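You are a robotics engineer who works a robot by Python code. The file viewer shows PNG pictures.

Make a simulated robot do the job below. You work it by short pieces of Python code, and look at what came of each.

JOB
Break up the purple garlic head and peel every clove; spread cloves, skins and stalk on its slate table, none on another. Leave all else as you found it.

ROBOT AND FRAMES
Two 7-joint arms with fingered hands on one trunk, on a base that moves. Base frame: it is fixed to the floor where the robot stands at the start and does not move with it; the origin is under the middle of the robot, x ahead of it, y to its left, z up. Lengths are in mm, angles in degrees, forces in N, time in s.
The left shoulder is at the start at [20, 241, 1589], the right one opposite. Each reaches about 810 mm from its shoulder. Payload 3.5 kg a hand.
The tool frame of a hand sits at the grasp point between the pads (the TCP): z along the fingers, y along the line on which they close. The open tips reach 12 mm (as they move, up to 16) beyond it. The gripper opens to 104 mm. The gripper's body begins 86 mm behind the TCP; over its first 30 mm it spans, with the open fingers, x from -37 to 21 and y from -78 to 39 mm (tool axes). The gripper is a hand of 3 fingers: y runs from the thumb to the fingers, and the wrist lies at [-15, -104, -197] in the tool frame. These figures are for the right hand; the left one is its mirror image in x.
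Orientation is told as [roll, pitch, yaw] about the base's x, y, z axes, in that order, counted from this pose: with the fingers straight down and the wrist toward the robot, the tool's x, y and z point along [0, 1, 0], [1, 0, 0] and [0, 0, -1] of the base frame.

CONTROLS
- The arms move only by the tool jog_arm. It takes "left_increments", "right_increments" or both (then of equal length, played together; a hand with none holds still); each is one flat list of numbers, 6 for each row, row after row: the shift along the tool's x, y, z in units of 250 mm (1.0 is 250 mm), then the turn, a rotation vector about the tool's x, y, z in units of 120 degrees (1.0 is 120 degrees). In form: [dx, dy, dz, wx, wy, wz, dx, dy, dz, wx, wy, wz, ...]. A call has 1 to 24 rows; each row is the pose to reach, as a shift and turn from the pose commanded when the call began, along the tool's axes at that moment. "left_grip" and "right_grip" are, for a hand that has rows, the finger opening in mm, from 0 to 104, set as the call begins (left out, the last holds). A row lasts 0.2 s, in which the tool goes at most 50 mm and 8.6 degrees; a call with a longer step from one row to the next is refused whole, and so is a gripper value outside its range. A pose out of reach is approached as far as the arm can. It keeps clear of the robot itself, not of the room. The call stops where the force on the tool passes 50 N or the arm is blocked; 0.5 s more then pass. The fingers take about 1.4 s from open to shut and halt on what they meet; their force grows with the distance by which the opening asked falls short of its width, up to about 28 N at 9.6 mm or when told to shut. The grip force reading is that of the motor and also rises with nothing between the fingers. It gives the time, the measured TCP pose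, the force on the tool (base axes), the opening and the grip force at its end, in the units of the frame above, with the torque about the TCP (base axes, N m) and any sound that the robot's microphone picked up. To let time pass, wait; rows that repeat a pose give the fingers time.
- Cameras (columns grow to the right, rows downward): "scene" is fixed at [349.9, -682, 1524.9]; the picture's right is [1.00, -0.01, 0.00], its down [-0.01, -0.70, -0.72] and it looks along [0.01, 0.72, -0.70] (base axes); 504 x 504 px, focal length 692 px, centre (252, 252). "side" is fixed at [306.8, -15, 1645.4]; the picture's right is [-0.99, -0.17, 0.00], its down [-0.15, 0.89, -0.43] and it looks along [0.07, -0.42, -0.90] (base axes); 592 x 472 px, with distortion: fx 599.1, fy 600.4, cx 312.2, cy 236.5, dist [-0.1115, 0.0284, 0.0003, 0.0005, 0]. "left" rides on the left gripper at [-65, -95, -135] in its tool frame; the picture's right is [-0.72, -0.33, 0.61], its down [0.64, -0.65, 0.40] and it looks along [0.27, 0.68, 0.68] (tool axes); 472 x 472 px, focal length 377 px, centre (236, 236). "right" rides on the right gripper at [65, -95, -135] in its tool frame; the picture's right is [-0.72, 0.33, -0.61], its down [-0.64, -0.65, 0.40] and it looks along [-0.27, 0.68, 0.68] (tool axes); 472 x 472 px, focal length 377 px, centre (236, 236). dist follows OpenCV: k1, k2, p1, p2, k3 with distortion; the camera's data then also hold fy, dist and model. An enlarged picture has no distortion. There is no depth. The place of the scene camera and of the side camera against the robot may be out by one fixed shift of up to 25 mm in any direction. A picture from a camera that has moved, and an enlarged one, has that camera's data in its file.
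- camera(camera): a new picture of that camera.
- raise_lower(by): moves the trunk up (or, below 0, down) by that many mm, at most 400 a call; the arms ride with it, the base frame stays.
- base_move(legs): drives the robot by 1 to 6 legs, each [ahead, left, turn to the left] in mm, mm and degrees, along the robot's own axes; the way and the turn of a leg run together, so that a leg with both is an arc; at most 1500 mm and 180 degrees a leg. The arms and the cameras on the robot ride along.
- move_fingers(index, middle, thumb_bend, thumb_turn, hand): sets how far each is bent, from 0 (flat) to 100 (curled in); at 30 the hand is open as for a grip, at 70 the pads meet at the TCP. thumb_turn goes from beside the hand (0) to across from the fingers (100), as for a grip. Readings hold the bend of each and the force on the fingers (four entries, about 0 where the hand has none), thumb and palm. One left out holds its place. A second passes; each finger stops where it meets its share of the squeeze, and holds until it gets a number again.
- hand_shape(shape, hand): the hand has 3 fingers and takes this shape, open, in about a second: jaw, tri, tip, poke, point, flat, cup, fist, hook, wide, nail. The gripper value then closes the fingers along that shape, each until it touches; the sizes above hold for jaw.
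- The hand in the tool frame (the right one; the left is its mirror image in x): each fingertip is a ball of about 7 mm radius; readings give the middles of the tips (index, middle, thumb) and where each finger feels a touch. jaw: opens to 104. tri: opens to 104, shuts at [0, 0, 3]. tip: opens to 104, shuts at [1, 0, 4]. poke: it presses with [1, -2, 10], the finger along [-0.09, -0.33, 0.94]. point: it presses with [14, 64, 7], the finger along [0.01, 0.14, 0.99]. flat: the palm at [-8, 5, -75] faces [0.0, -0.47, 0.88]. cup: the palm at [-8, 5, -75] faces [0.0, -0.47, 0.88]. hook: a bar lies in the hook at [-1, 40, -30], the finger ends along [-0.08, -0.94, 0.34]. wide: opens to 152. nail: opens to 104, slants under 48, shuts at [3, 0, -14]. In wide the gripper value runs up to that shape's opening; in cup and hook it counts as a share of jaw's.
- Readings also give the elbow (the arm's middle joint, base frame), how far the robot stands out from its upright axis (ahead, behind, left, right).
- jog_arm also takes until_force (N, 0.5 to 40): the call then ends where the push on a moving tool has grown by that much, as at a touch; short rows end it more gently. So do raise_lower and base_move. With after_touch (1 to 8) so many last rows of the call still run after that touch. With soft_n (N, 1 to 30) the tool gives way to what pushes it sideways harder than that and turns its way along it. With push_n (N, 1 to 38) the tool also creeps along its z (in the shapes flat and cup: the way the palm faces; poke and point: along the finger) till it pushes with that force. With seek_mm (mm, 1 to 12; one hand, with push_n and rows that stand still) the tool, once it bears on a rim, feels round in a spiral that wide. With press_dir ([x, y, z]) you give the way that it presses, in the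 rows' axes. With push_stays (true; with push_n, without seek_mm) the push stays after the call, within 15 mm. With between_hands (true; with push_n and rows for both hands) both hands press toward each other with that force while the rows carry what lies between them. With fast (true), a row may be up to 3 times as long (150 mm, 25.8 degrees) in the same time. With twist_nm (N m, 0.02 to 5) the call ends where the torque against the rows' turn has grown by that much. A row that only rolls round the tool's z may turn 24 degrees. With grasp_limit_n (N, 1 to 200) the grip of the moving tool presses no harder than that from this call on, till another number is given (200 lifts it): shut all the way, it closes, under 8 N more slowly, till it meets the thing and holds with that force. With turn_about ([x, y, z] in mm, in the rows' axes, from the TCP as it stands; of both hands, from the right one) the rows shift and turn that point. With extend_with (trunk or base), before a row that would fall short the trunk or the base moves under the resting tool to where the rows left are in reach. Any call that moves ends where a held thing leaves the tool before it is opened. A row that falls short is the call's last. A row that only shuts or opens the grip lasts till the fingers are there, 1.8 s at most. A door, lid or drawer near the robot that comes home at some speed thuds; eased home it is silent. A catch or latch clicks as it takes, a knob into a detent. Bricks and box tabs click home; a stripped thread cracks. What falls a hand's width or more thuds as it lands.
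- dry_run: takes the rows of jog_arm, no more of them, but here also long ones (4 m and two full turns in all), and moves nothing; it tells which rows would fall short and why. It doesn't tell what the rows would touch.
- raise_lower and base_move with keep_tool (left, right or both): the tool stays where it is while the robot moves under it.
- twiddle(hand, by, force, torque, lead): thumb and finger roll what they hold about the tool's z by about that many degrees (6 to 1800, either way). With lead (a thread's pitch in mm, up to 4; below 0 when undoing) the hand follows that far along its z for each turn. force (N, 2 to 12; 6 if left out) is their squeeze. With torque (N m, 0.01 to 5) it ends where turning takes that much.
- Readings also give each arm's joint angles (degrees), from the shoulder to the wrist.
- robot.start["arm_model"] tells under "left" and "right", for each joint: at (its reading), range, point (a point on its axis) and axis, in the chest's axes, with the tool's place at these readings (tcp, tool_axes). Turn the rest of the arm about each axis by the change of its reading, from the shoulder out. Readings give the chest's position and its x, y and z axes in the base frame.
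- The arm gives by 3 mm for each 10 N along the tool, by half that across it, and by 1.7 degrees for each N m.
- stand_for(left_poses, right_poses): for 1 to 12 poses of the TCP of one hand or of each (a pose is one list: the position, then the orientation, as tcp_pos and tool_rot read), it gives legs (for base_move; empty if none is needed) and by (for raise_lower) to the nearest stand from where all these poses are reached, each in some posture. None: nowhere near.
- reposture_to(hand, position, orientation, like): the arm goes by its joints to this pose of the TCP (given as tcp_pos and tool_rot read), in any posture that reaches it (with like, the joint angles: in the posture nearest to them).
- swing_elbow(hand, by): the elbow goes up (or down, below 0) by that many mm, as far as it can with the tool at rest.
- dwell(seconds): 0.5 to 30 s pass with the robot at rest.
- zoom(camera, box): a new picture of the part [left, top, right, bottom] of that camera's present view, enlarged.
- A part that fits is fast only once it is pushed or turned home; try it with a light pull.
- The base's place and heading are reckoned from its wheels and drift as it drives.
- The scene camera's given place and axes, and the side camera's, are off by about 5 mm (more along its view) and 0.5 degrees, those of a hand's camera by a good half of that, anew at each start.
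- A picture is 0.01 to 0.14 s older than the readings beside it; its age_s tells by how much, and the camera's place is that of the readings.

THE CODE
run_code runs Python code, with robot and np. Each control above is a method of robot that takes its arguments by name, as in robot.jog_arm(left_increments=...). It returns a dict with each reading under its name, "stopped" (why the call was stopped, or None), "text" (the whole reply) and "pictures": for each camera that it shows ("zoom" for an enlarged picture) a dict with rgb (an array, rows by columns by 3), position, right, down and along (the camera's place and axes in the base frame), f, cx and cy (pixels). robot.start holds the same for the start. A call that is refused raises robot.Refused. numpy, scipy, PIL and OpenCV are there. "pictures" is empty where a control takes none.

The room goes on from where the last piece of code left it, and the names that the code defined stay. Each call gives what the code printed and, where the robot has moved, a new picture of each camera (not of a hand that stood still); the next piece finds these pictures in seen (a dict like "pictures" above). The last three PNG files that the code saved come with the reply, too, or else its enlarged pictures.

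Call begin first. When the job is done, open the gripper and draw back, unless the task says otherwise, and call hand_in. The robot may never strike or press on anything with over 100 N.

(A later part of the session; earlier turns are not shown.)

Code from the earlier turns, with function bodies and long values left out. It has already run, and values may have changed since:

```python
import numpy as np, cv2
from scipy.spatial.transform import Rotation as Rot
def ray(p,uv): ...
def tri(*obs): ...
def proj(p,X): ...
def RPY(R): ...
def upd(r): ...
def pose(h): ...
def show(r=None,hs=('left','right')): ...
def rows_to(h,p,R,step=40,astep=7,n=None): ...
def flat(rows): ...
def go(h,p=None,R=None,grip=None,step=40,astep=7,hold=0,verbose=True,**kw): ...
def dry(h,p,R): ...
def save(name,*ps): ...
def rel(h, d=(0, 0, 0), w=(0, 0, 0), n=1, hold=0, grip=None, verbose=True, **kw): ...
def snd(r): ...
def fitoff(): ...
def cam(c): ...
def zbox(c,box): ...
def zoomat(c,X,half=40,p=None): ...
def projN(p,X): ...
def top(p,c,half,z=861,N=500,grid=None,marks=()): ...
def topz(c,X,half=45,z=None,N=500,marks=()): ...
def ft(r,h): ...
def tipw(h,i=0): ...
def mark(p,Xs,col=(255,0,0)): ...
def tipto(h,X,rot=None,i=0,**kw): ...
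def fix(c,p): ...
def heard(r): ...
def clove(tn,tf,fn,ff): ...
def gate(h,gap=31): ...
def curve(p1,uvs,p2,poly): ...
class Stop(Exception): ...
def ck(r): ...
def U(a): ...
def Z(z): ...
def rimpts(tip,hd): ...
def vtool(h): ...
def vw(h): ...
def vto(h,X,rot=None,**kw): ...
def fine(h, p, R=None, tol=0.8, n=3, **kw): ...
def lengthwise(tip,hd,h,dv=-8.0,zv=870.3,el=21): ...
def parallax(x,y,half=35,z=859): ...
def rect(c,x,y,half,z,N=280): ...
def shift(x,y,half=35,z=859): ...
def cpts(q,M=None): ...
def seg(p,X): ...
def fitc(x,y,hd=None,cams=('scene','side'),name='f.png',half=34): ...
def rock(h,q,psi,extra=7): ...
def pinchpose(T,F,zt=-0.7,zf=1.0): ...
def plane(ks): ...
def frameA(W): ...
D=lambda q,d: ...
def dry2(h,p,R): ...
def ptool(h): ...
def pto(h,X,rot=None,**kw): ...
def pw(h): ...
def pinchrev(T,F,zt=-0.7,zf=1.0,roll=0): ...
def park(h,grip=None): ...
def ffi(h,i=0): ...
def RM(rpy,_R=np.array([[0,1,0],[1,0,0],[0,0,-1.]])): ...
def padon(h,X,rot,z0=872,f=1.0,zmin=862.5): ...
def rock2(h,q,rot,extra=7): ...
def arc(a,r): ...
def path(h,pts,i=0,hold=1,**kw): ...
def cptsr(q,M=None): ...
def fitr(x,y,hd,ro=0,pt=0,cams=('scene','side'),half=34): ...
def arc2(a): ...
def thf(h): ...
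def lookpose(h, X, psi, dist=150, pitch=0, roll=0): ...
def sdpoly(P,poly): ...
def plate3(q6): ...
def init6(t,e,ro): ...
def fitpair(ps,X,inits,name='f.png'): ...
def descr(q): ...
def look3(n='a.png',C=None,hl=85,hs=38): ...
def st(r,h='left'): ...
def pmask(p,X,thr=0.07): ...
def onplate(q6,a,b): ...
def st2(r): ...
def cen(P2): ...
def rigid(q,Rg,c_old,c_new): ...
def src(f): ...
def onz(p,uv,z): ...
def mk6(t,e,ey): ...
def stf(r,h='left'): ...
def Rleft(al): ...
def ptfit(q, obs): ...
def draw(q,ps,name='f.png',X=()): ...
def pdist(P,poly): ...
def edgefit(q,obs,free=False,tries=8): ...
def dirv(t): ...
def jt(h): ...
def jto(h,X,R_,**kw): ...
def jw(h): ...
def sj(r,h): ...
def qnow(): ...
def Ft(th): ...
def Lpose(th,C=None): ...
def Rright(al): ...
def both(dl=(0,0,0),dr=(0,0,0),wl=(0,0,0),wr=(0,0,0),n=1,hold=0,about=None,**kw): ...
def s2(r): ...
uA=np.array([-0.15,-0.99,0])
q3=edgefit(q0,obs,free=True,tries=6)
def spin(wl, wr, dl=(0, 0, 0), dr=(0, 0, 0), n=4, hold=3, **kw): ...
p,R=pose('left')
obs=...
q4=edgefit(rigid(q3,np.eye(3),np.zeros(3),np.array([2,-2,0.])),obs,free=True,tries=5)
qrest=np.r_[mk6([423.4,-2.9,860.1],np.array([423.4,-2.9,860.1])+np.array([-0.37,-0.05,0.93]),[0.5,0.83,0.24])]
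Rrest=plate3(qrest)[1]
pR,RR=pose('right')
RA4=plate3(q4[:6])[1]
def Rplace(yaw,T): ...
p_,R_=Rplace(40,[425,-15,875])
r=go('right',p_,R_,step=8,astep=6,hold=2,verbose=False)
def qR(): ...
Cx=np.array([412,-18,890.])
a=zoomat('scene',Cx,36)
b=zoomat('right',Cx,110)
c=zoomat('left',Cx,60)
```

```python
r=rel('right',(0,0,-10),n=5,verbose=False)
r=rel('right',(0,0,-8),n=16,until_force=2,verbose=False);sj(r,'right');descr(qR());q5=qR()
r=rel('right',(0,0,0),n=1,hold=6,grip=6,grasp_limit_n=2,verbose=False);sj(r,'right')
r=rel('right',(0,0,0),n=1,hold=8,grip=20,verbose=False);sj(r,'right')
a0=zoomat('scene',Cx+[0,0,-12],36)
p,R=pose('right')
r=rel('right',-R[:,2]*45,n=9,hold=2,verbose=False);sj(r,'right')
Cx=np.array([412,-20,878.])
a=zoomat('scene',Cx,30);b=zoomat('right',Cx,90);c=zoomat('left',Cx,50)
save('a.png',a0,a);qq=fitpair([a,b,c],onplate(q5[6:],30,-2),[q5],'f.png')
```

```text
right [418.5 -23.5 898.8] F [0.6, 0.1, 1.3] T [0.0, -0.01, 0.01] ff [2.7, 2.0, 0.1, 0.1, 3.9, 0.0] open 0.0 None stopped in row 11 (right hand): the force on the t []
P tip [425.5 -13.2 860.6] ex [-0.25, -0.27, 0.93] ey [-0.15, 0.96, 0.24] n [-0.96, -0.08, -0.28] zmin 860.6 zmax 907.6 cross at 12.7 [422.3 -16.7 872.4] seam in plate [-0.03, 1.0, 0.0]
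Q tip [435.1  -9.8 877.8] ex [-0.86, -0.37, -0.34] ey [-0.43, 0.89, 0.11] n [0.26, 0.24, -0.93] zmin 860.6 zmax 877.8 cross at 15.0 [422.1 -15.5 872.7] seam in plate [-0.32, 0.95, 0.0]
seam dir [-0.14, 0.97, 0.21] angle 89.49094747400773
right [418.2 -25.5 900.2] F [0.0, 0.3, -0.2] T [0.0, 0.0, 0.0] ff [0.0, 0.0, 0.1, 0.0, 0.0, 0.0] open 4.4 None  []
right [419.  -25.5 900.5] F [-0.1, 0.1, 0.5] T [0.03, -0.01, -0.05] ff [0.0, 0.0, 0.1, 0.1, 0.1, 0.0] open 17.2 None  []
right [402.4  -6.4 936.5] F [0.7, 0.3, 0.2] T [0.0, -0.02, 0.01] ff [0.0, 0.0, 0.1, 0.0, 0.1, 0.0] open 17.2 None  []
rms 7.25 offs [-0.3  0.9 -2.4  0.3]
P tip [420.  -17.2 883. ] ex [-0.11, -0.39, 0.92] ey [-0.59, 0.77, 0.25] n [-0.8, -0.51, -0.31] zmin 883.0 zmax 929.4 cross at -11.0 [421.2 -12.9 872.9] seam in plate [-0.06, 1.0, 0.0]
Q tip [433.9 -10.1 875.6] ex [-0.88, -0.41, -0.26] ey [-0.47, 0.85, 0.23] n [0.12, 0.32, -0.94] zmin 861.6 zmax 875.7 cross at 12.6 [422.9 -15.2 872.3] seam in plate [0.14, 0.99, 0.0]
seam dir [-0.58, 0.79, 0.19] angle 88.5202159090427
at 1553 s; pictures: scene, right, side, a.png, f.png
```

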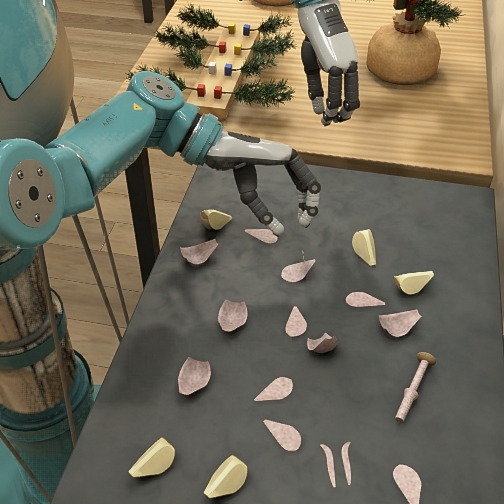

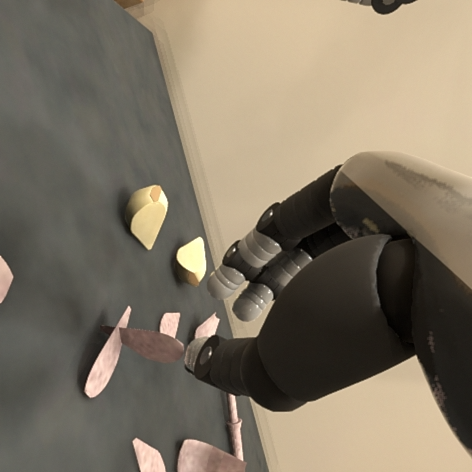

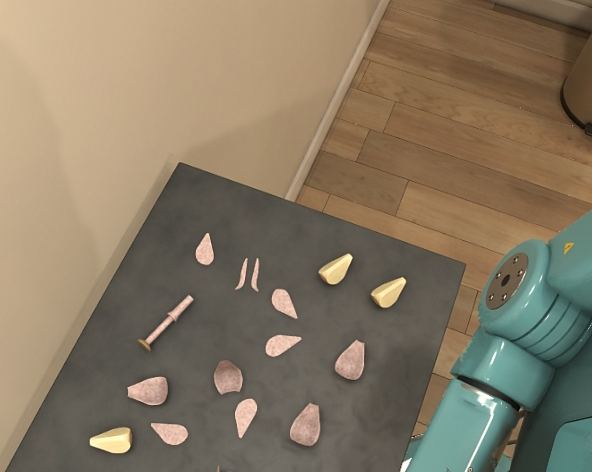

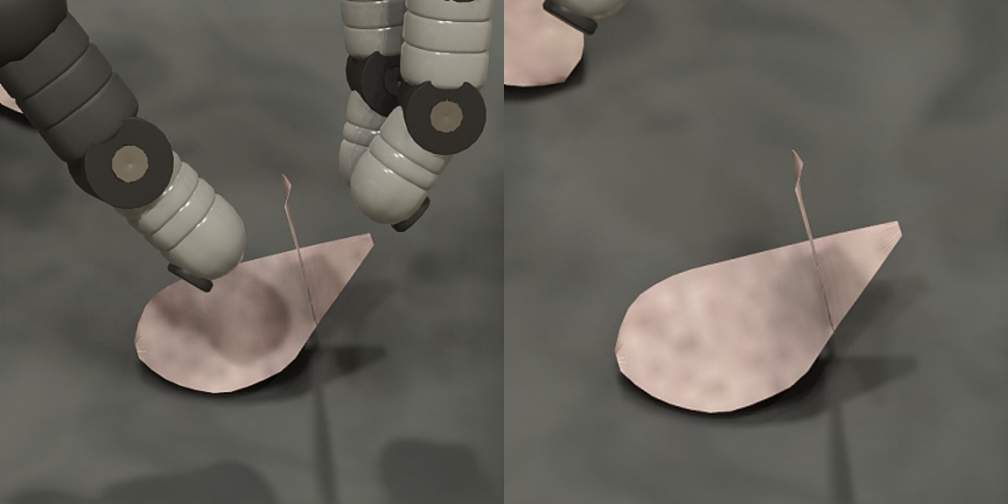

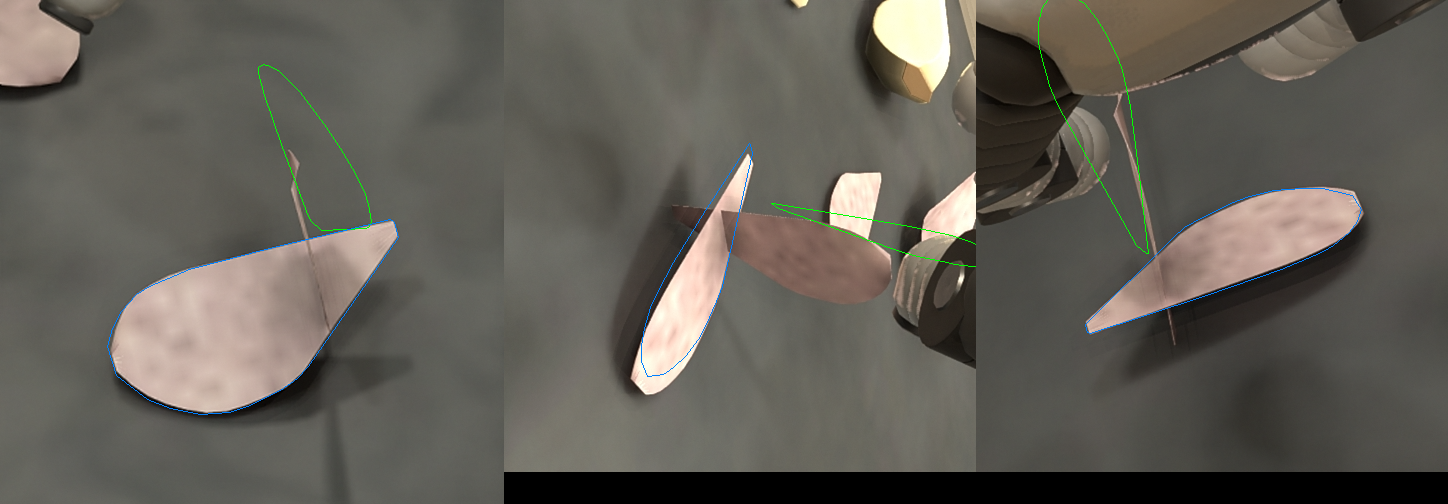

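```python
RB5=plate3(q5[6:])[1];RBf=plate3(qq[6:12])[1]
q6=rigid(q5,RBf@RB5.T,q5[6:9],qq[6:9]);descr(q6)
r=rel('right',(0,0,35),n=3,verbose=False,grasp_limit_n=200)
RP=RM([0,0,45])
r=go('right',np.array([372,-75,935.])-RP@[13.4,63.9,0],RP,step=20,astep=7,verbose=False);show(r,'right');print(r['right_joint angles'])
r=upd(robot.hand_shape(shape='point',hand='right'))
r=rel('left',(0,0,0),n=1,grasp_limit_n=200,verbose=False)
r=upd(robot.hand_shape(shape='tip',hand='left'))
r=rel('left',(0,0,0),n=1,hold=8,grip=10,verbose=False);print(r['left_fingertips'],r['right_fingertips'])
qA=q6[:6];RA=plate3(qA)[1];nA=-RA[:,2]
RL=Rleft(48);PA=onplate(qA,42,6)+[0,0,-0.5];print(PA);dry2('left',PA,RL)
r=pto('left',PA-RL[:,2]*50,RL,step=20,astep=7,hold=2,verbose=False);st(r)
r=pto('left',PA-RL[:,2]*16,RL,step=4,hold=2,verbose=False);st(r)
a=zoomat('scene',Cx+[0,0,10],36);b=zoomat('right',Cx+[0,0,10],100);c=zoomat('left',PA,80)
draw(q6,[a,b,c],'a.png',X=[PA,pw('left')])
```

```text
P tip [422.4 -13.  859.5] ex [-0.11, -0.35, 0.93] ey [-0.17, 0.93, 0.33] n [-0.98, -0.12, -0.16] zmin 859.5 zmax 907.0 cross at 12.7 [421.  -17.4 871.3] seam in plate [-0.03, 1.0, 0.0]
Q tip [433.9 -10.1 875.6] ex [-0.88, -0.41, -0.26] ey [-0.47, 0.85, 0.23] n [0.12, 0.32, -0.94] zmin 861.6 zmax 875.7 cross at 15.0 [420.8 -16.2 871.7] seam in plate [-0.32, 0.95, 0.0]
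seam dir [-0.16, 0.94, 0.3] angle 89.49094747400771
t 1556.3 stopped None {}
  right p [334.8, -129.6, 935.3] rot [-0.1, 0.0, 45.0] F [-0.3, -0.8, -0.4] T [0.02, 0.0, -0.04] open 17.2 gf 0.1 ff [0.0, 0.0, 0.0, 0.1, 0.1, 0.0]
[26.8, 45.8, -72.5, 108.2, 22.6, -40.2, 27.0]
[[-1.4, 12.1, 4.0], [8.3, -4.0, -47.2], [0.4, -11.6, 2.9]] [[14.0, 62.5, -0.4], [-10.5, -7.4, -58.3], [18.9, 31.2, -26.6]]
[416.8 -22.2 900. ]
left [417. -22. 900.]  every row is in reach
[407.7  -0.9 943.9] F [0.0, 0.4, 0.7] ff 0.0 0.1 open 10.4 None 
[413.6 -16.1 915.2] F [-0.6, -0.4, 0.3] ff 0.0 0.0 open 10.4 None
at 1568 s; pictures: scene, right, left, side, a.png
```

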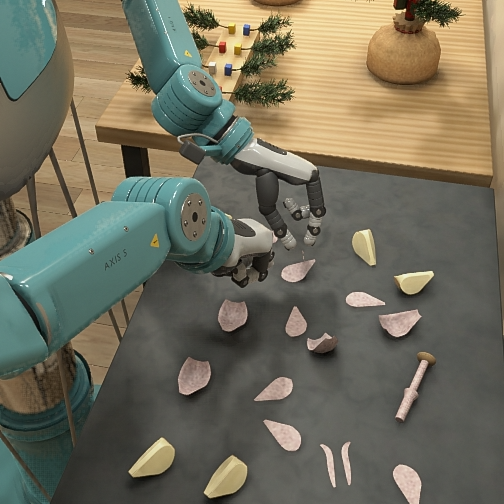

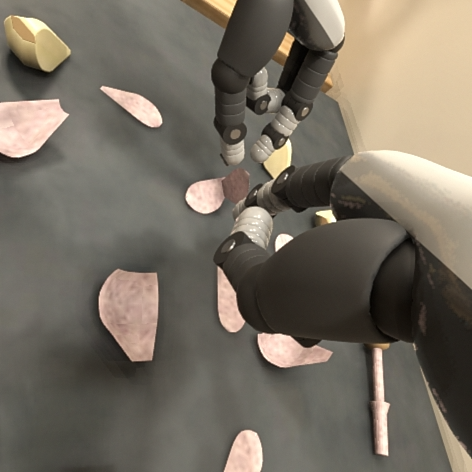

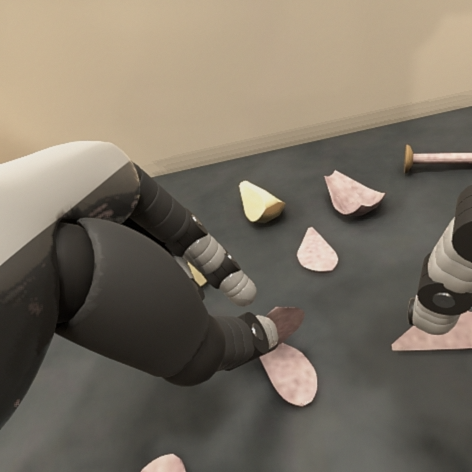

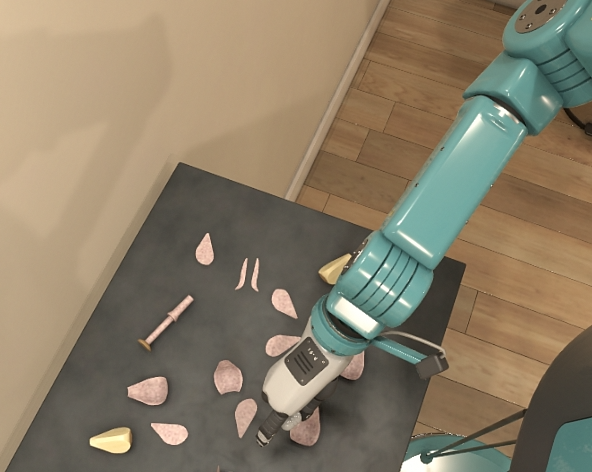

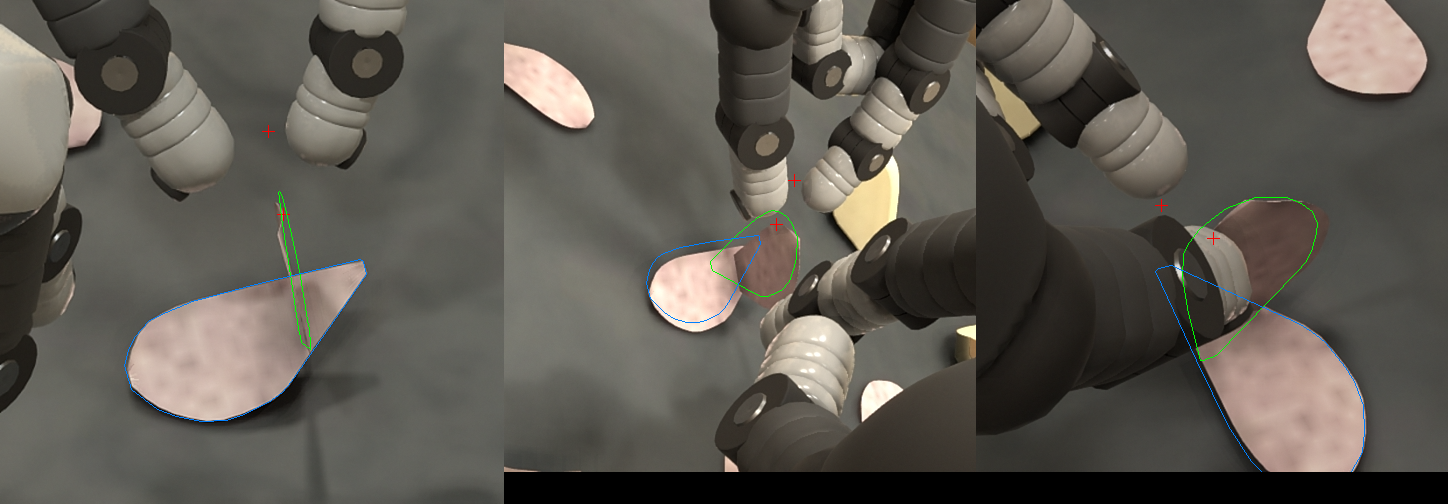

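```python
PA2=PA+np.array([0.8,0.8,-0.3])
r=pto('left',PA2,RL,step=2.5,hold=2,until_force=3,verbose=False);st(r)
r=pto('left',PA2,RL,step=2.5,hold=2,verbose=False);st(r)
a0=zoomat('scene',Cx+[0,0,10],36)
r=rel('left',(0,0,0),n=1,hold=8,grip=0,grasp_limit_n=3,verbose=False);st(r)
a=zoomat('scene',Cx+[0,0,10],36);b=zoomat('right',Cx+[0,0,10],60);c=zoomat('left',PA+[0,0,-15],100)
save('b.png',a0);draw(q6,[a,b,c],'a.png',X=[pw('left')])
```

```text
[418.3 -19.6 898.4] F [-0.1, -0.5, 0.5] ff 0.0 0.1 open 10.4 None 
[417.2 -21.4 899.6] F [-0.4, 0.1, 0.4] ff 0.0 0.1 open 10.4 None 
[414.4 -21.9 899.9] F [1.5, 0.4, 1.0] ff 5.8 5.0 open 0.2 None
at 1573 s; pictures: scene, left, side, b.png, a.png
```

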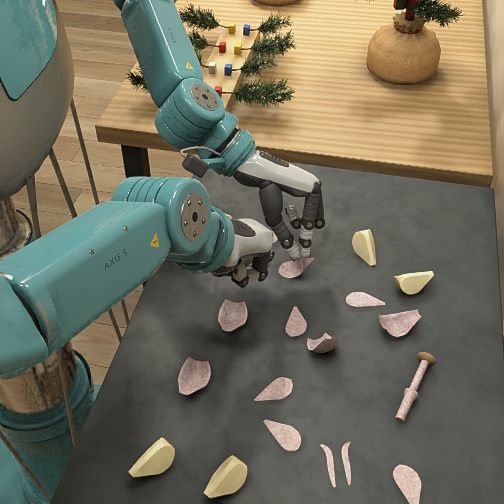

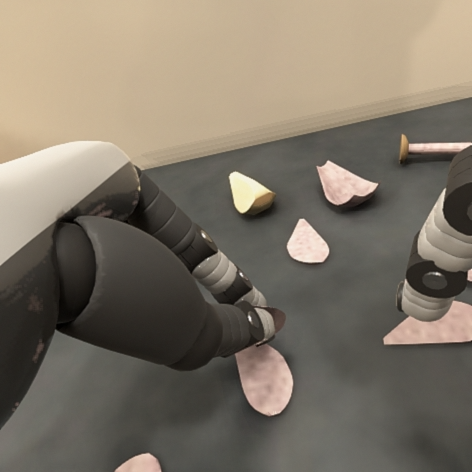

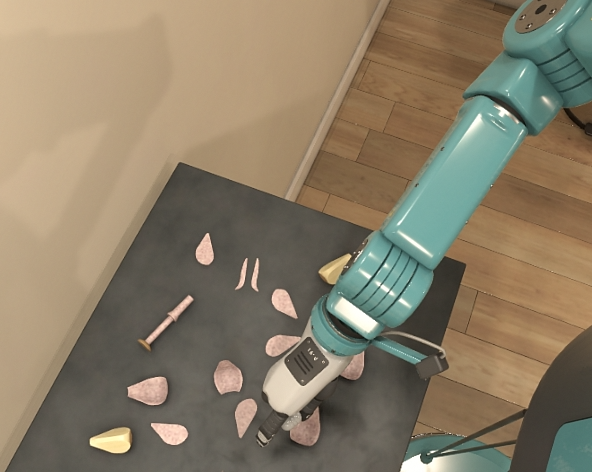

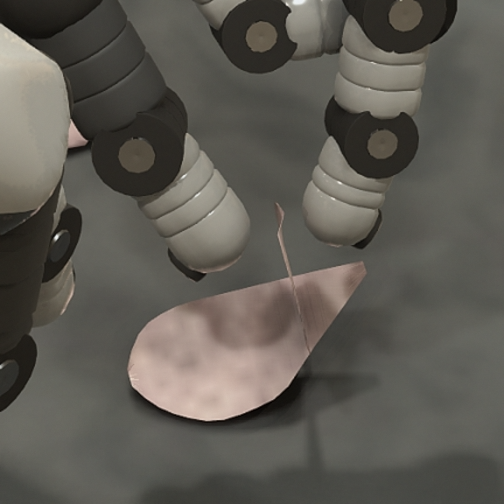

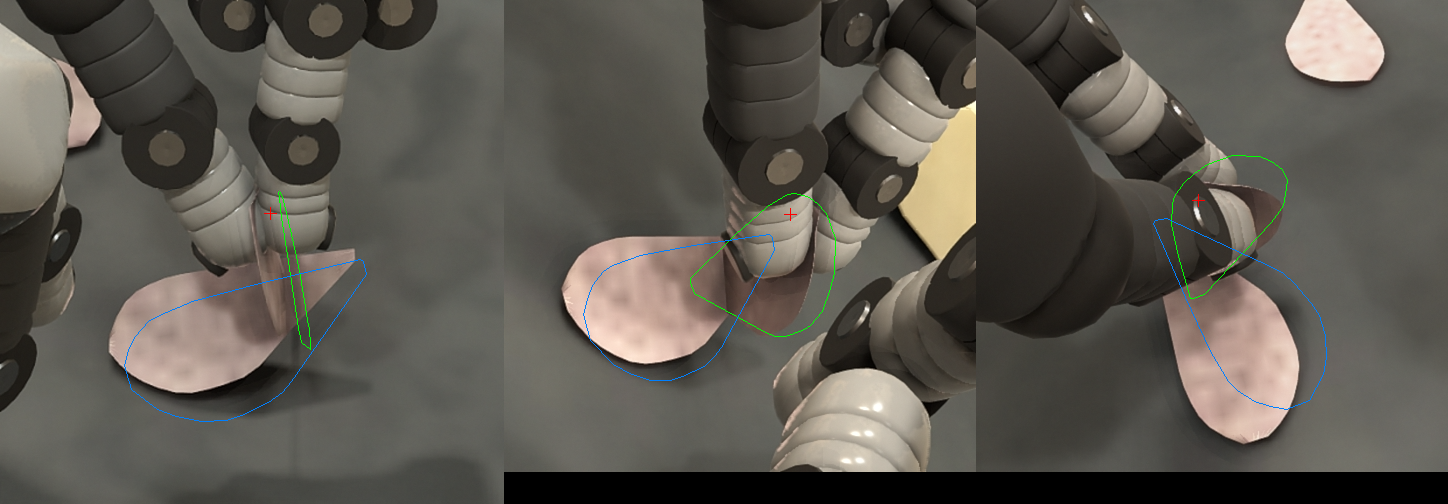

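```python
obs=[(1,a,[(355,250),(354,261),(320,297),(290,332),(265,365),(240,382),(190,393),(150,385),(122,370),(109,347),(113,320),(130,297),(170,279),(195,272),(320,250)]),
(0,a,[(255,205),(253,260),(262,305),(280,333),(288,315),(283,280)]),
(1,b,[(58,295),(68,268),(92,245),(130,237),(215,237),(62,312),(90,342),(130,360),(165,360),(200,340),(222,318)]),
(0,b,[(313,215),(309,270),(295,310),(275,335),(255,333),(225,315)]),
(1,c,[(187,300),(195,350),(205,395),(230,425),(270,443),(295,435),(318,395),(323,360),(312,325),(290,295),(262,273)]),
(0,c,[(235,183),(275,187),(303,197),(302,220),(285,245)])]
q7=edgefit(q6,obs,free=False,tries=5);descr(q7);draw(q7,[a,b,c],'f.png',X=[pw('left')])
print('pinch on A',(plate3(q7[:6])[1].T@(pw('left')-q7[:3])).round(1))
```

```text
rms 0.48 x [-0.0, -0.0, 0.0, -0.0, -0.39, 2.08, -2.93, 2.39]
P tip [420.7 -12.1 864. ] ex [-0.22, -0.36, 0.91] ey [-0.02, 0.93, 0.37] n [-0.98, 0.06, -0.21] zmin 863.8 zmax 910.5 cross at 12.7 [418.  -16.7 875.5] seam in plate [-0.03, 1.0, 0.0]
Q tip [431.8 -12.  880.6] ex [-0.92, -0.23, -0.31] ey [-0.32, 0.91, 0.26] n [0.22, 0.33, -0.92] zmin 863.8 zmax 880.7 cross at 15.0 [417.9 -15.5 875.9] seam in plate [-0.32, 0.95, 0.0]
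seam dir [-0.01, 0.94, 0.34] angle 89.49094747400774
pinch on A [37.5  4.3 -1.9]
at 1573 s; pictures: f.png
```

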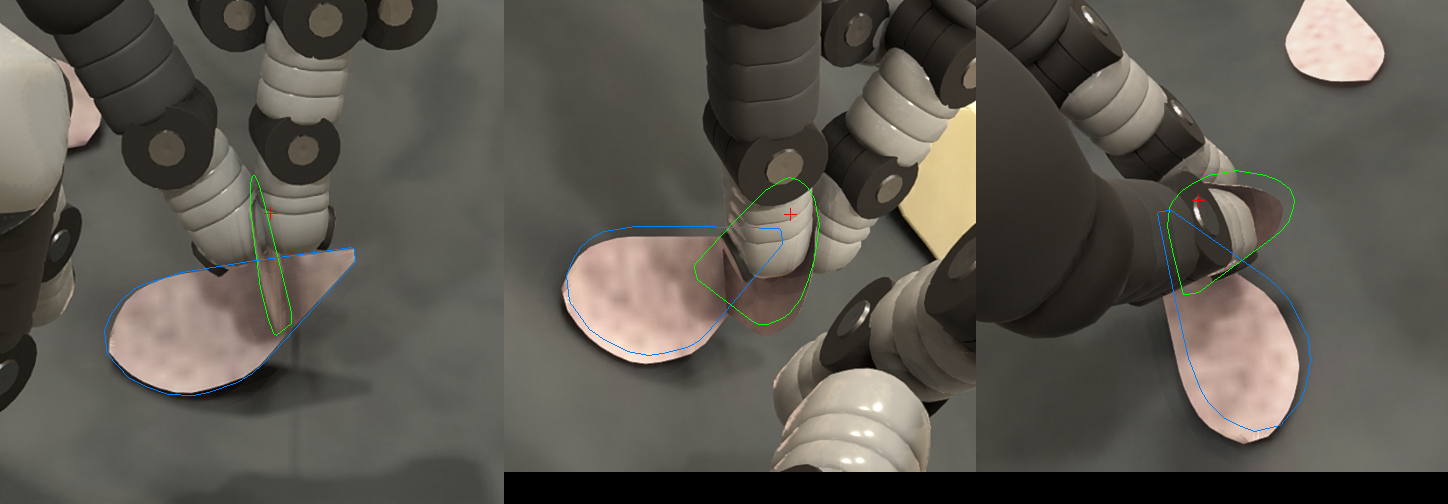

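```python
pL7,RL7=pose('left');RA7=plate3(q7[:6])[1]
def qL():
    p_,R_=pose('left');return rigid(q7,R_@RL7.T,pL7,p_)
RAt=plate3(mk6([0,0,0],[0.03,0.0,1],[-0.1,1,0]))[1]
Rg=RAt@RA7.T;Tt=np.array([421,-12,868.])
p_,R_=Tt+Rg@(pL7-q7[:3]),Rg@RL7
print('wrist',p_+R_@[15,-104,-197],'cam',p_+R_@[-65,-95,-135]);dry2('left',p_,R_)
r=rel('left',(0,0,4),n=2,verbose=False)
r=go('left',p_,R_,step=3,astep=4,hold=2,verbose=False);st(r)
r=rel('left',(0,0,-10),n=20,until_force=1.8,verbose=False);st(r)
q8=qL();descr(q8)
Cx=np.array([412,-16,882.])
a=zoomat('scene',Cx,36);b=zoomat('right',Cx,60);c=zoomat('left',Cx,100)
draw(q8,[a,b,c],'a.png',X=[pw('left')])
```

```text
wrist [ 302.   125.1 1040.5] cam [ 338.1   31.6 1056.8]
left [426.  -4. 907.]  every row is in reach
[424.2  -6.8 905.6] F [-0.9, -0.1, 0.4] ff 4.7 4.7 open 0.2 None 
[424.2  -7.  902.5] F [-0.8, 0.0, 1.2] ff 4.5 4.5 open 0.2 None stopped in row 10 (left hand): the force on the tool changed
P tip [421.6 -11.3 865.1] ex [0.03, -0.0, 1.0] ey [-0.1, 1.0, 0.01] n [-0.99, -0.1, 0.03] zmin 865.1 zmax 915.6 cross at 12.7 [422.  -11.4 877.8] seam in plate [0.03, -1.0, 0.0]
Q tip [435.6  -3.9 877.3] ex [-0.91, -0.41, 0.03] ey [-0.41, 0.91, -0.02] n [-0.02, -0.03, -1.0] zmin 877.3 zmax 878.8 cross at 15.0 [421.9 -10.1 877.7] seam in plate [0.32, -0.95, -0.0]
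seam dir [0.1, -0.99, 0.02] angle 89.49094747400777
at 1578 s; pictures: scene, left, side, a.png
```

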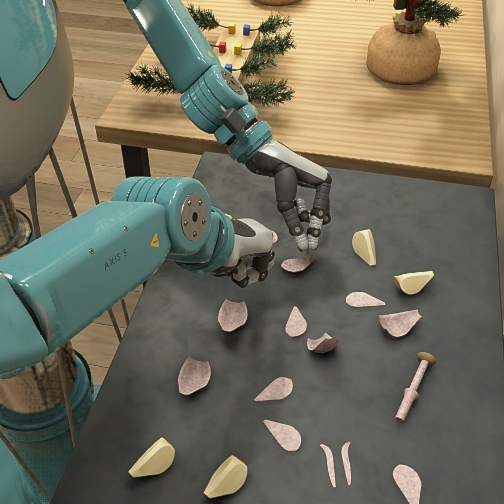

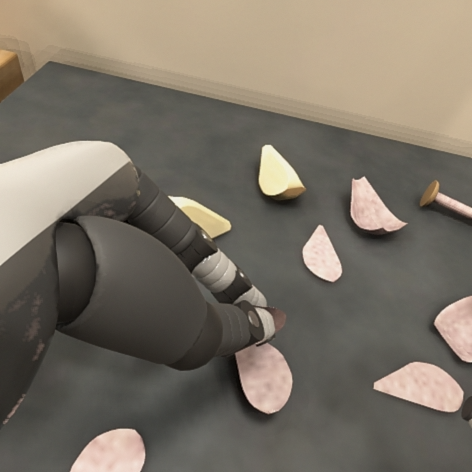

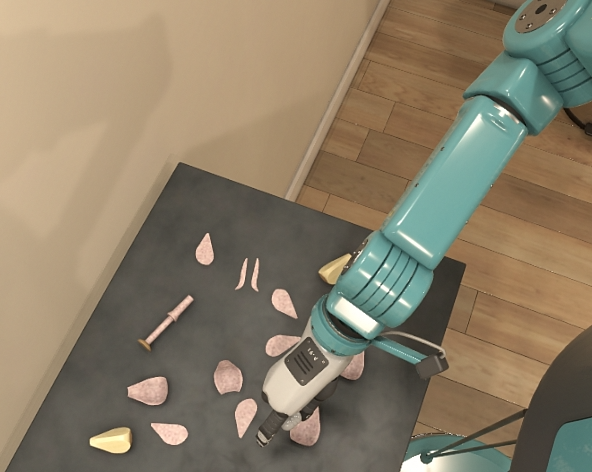

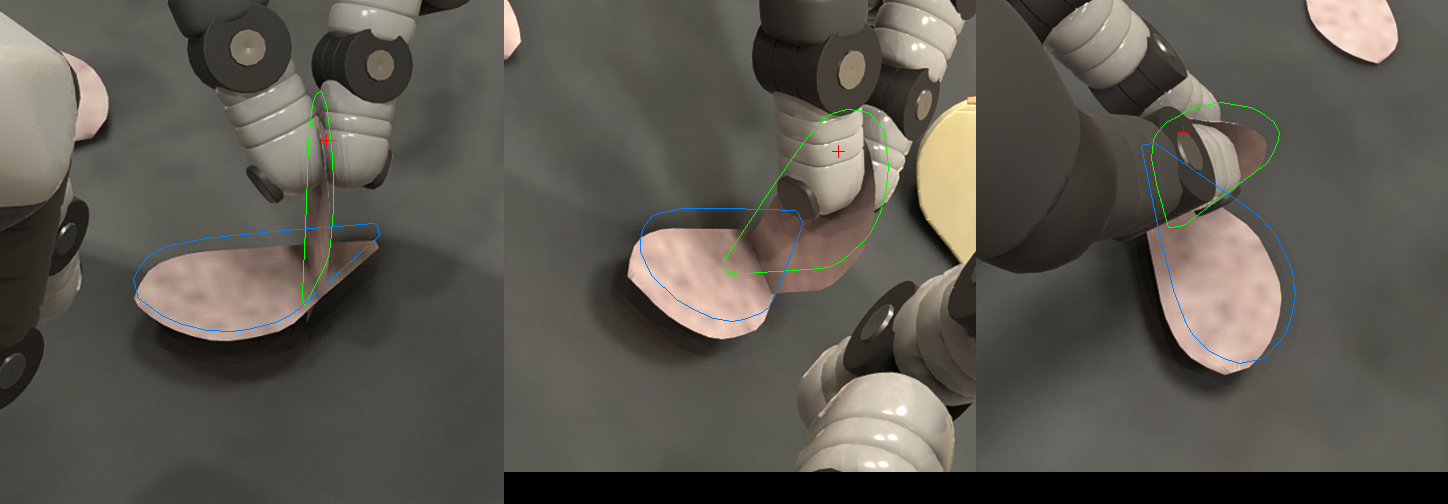

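```python
obs=[(1,a,[(377,240),(378,248),(340,283),(300,318),(270,335),(225,341),(180,335),(150,320),(135,298),(142,275),(160,261),(200,252),(260,247),(300,244)]),
(0,a,[(310,200),(307,250),(307,300),(307,320),(329,210),(328,255),(318,285)]),
(1,b,[(124,268),(128,245),(145,231),(180,228),(235,230),(135,292),(170,325),(215,339),(250,330),(268,305)]),
(0,b,[(368,170),(370,215),(355,255),(325,285),(275,293),(245,235),(275,195)]),
(1,c,[(172,235),(180,290),(192,335),(215,360),(250,374),(275,365),(300,330),(305,295),(297,265),(275,232),(250,210)]),
(0,c,[(220,121),(260,124),(288,137),(288,158),(265,180)])]
q8=edgefit(rigid(q8,np.eye(3),np.zeros(3),np.array([0,0,-5.])),obs,free=False,tries=4);descr(q8);draw(q8,[a,b,c],'f.png',X=[pw('left')])
RA8=plate3(q8[:6])[1];nH=-RA8[:,2]*[1,1,0];nH/=np.linalg.norm(nH);sH=np.cross([0,0,1],nH)
Jx=onplate(q8[:6],12.7,0)
Pp=Jx-nH*11.5-sH*3.5;print(Jx,nH,Pp)
RP=RM([0,-10,42]);offR=np.array([2.3,1.8,0])
r=tipto('right',Pp+offR+[-10,-10,35],[0,-10,42],step=15,hold=1,verbose=False);sj(r,'right')
r=tipto('right',Pp+offR+[-1.5,-1.5,14],[0,-10,42],step=4,hold=2,until_force=3,verbose=False);print(tipw('right'),r['stopped'],[l for l in r['text'].split('\n') if 'short' in l])
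a=zoomat('scene',Cx,45);b=zoomat('right',Cx,60);c=zoomat('left',Cx,110)
save('a.png',mark(a,[Pp]),mark(b,[Pp]),mark(c,[Pp]))
```

```text
rms 0.34 x [0.0, 0.0, -0.0, 0.0, 0.13, 2.56, -2.35, 0.84]
P tip [422.1 -12.  861.9] ex [0.01, 0.01, 1.0] ey [-0.06, 1.0, -0.01] n [-1.0, -0.06, 0.01] zmin 861.9 zmax 912.5 cross at 12.7 [422.3 -11.9 874.6] seam in plate [0.03, -1.0, -0.0]
Q tip [436.2  -5.  874.3] ex [-0.93, -0.37, 0.01] ey [-0.37, 0.93, -0.04] n [0.0, -0.04, -1.0] zmin 874.3 zmax 875.4 cross at 15.0 [422.2 -10.6 874.6] seam in plate [0.32, -0.95, 0.0]
seam dir [0.06, -1.0, 0.04] angle 89.49094747400783
[422.3 -11.9 874.6] [ 1.   0.1 -0. ] [411.  -16.  874.6]
right [373.6 -45.2 932.7] F [0.0, -0.9, 0.0] T [-0.06, -0.04, 0.04] ff [0.0, 0.0, 0.0, 0.0, 0.0, 0.0] open 0.3 None  []
[410.9 -15.2 887. ] None []
at 1582 s; pictures: scene, right, side, f.png, a.png
```

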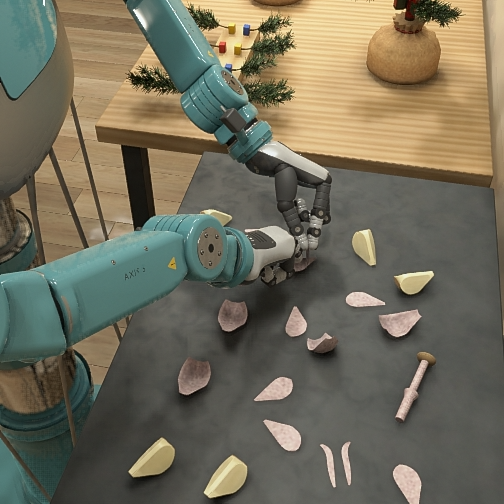

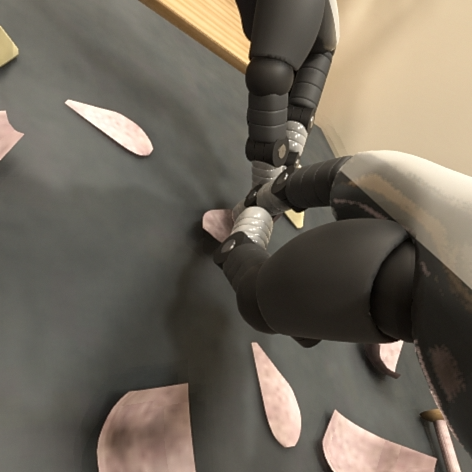

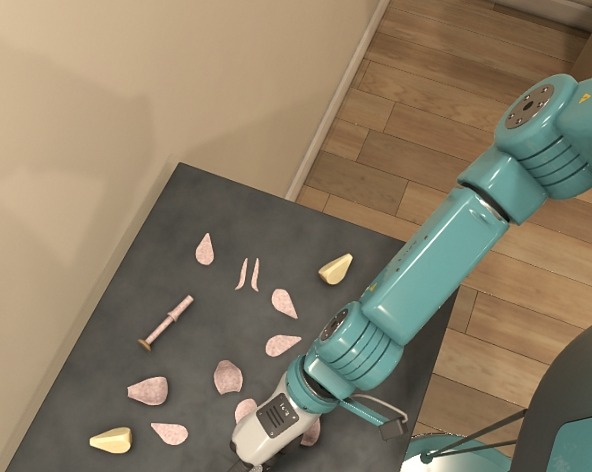

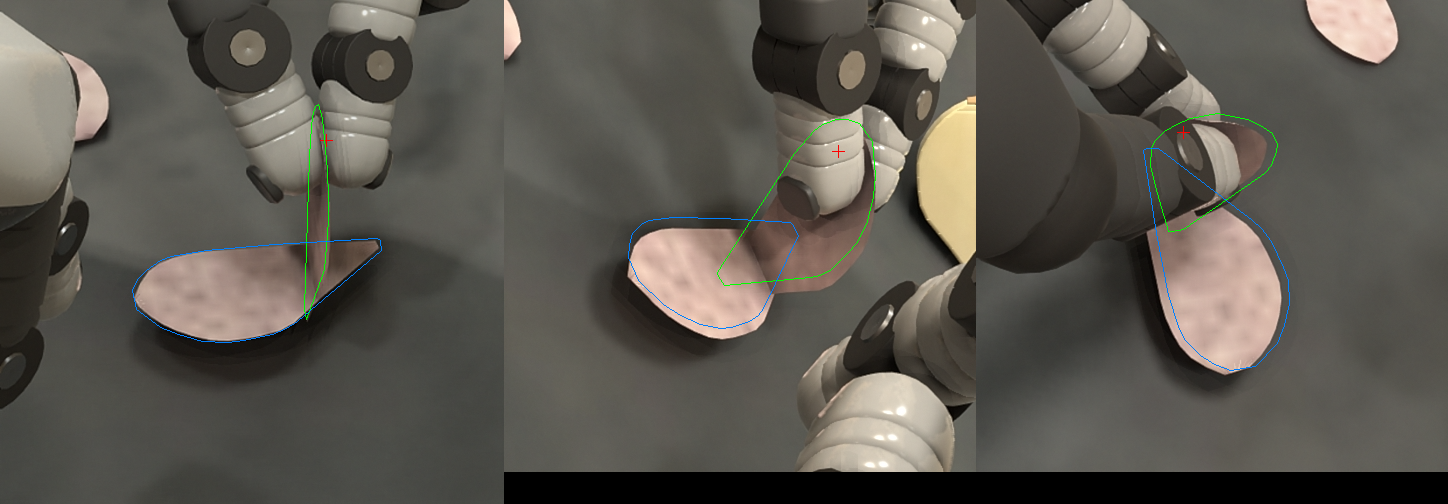

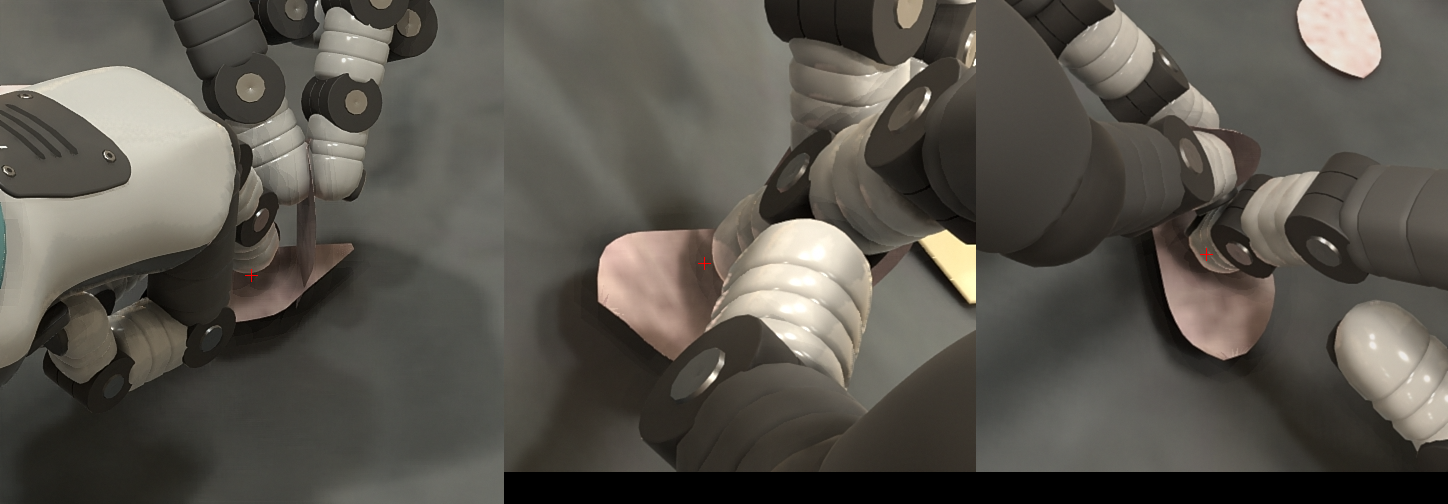

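```python
def sp(r):
    print('R tip',tipw('right').round(1),'tool',r['right_fingertips'][0],'F',r['right_wrist_force'],'ff',r['right_finger forces'],'| L',pw('left').round(1),'F',r['left_wrist_force'],'ff',r['left_finger forces'][0],r['left_finger forces'][4],heard(r),(r['stopped'] or '')[:45])
r=rel('right',(1.5,0.5,-3),n=3,hold=1,until_force=2,verbose=False);sp(r)
r=rel('right',(0,0,-8),n=16,until_force=2.5,verbose=False);sp(r);print(r.get('right_touch'))
a0=zoomat('scene',Cx,36);c0=zoomat('left',Cx,90)
r=rel('right',(0,0,-5),n=10,until_force=7,verbose=False);sp(r);print(r.get('right_touch'))
a=zoomat('scene',Cx,36);c=zoomat('left',Cx,90)
save('a.png',a0,c0);save('b.png',a,c)
```

```text
R tip [414.7 -15.1 882.8] tool [13.9, 64.3, 0.1] F [-1.1, -0.2, -1.2] ff [0.0, 0.0, 0.1, 0.0, 0.0, 0.0] | L [424.6  -6.4 902.9] F [0.5, 1.1, 0.8] ff 5.0 6.7 None 
R tip [412.8 -14.2 877.4] tool [13.7, 63.4, 0.0] F [0.8, 0.0, 1.0] ff [1.6, 0.0, 0.1, 0.0, 0.1, 0.1] | L [423.7  -7.2 902.8] F [-0.5, -0.8, 0.2] ff 4.2 4.7 None stopped in row 16 (right hand): the force on 
[[14.1, 62.4, 5.0], None, None]
R tip [413.9 -13.5 876.6] tool [13.7, 63.4, 0.0] F [-0.5, -1.5, 6.4] ff [6.0, 0.0, 0.0, 0.0, 0.1, 0.0] | L [422.7  -7.5 903. ] F [-1.8, -0.4, -1.1] ff 3.6 5.3 None 
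[[13.9, 63.2, 4.8], None, None]
at 1590 s; pictures: scene, right, side, a.png, b.png
```

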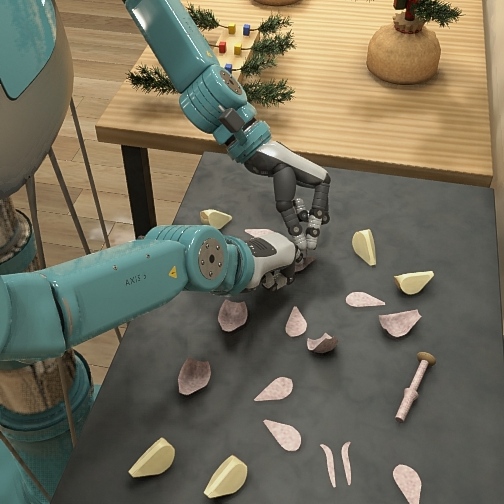

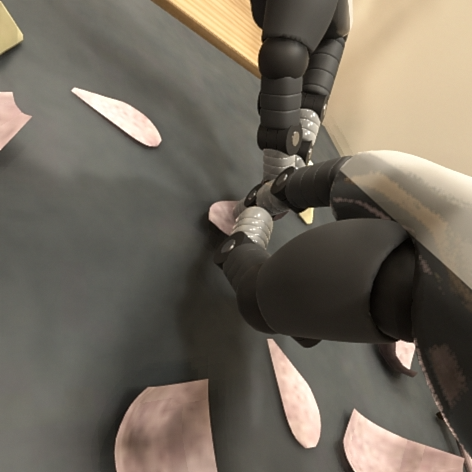

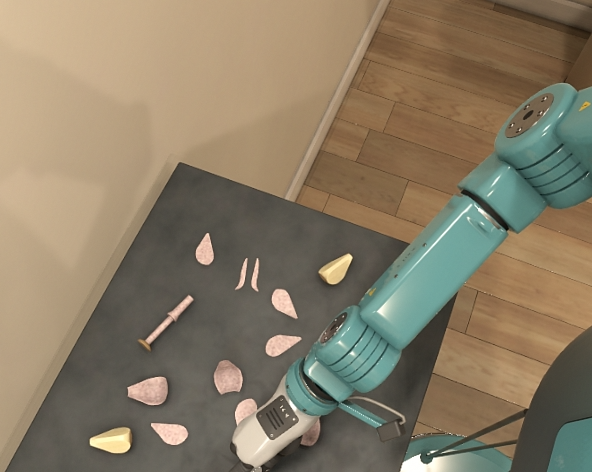

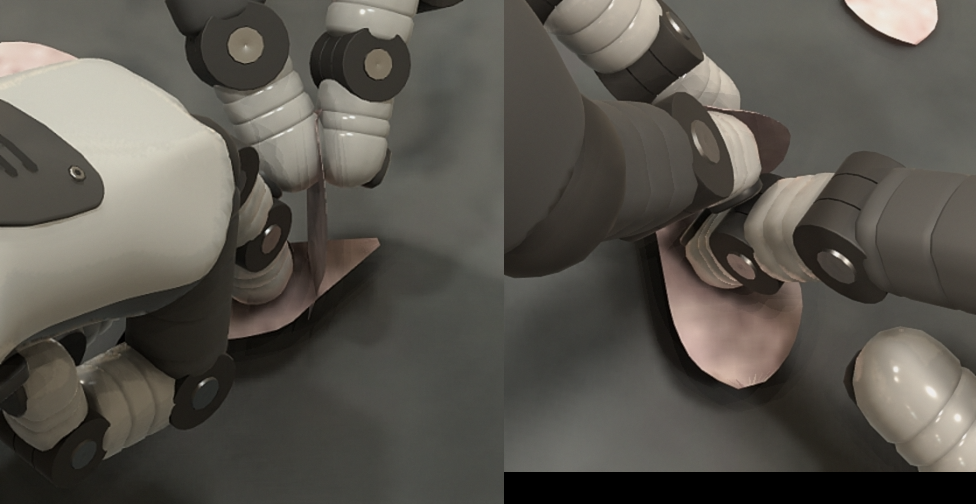

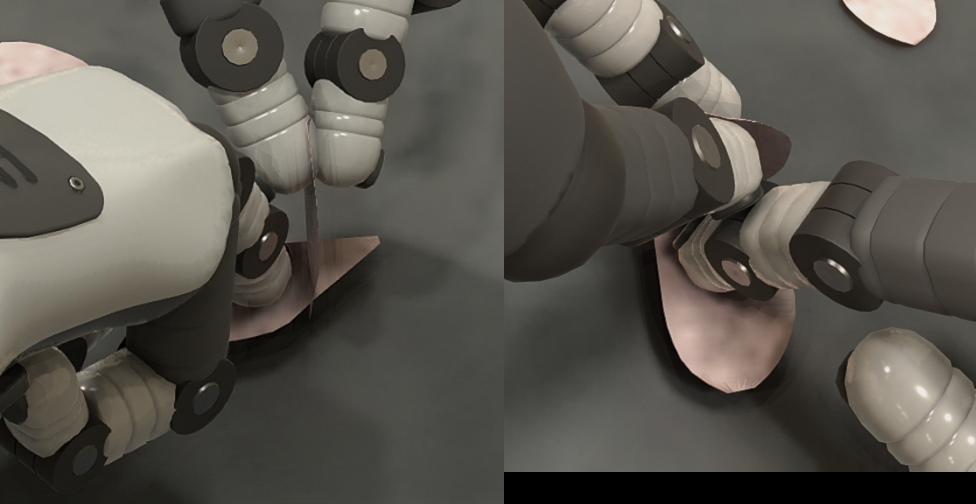

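```python
for k in range(4):
    r=rel('right',(0,0,-2.2),n=3,hold=2,verbose=False);sp(r)
    if r['stopped'] or r['right_wrist_force'][2]>19 or tipw('right')[2]<871:break
a=zoomat('scene',Cx,36);c=zoomat('left',Cx,90)
save('b.png',a,c)
```

```text
R tip [413.2 -13.5 876.3] tool [13.7, 63.4, 0.0] F [-1.7, -2.2, 8.0] ff [9.1, 0.0, 0.1, 0.0, 0.0, 0.0] | L [422.7  -8.1 902.6] F [-2.4, -0.3, -0.1] ff 3.5 5.3 None 
R tip [413.5 -13.1 876.3] tool [13.7, 63.4, 0.0] F [-3.0, -1.7, 11.1] ff [11.6, 0.0, 0.0, 0.0, 0.1, 0.1] | L [422.6  -7.9 902.6] F [-1.8, -0.5, -0.2] ff 3.1 5.6 None 
R tip [412.8 -13.7 875.5] tool [13.7, 63.4, 0.0] F [-3.4, -4.0, 14.4] ff [14.9, 0.0, 0.0, 0.0, 0.0, 0.1] | L [422.5  -7.9 902.7] F [-2.0, 0.4, -0.9] ff 3.2 6.2 None 
R tip [414.4 -12.5 876.2] tool [13.4, 63.9, -1.3] F [-4.2, -5.0, 17.1] ff [17.8, 0.0, 0.1, 0.0, 0.2, 0.0] | L [422.5  -7.8 902.8] F [-1.1, 1.5, -0.6] ff 3.4 7.3 None
at 1595 s; pictures: scene, right, side, b.png
```

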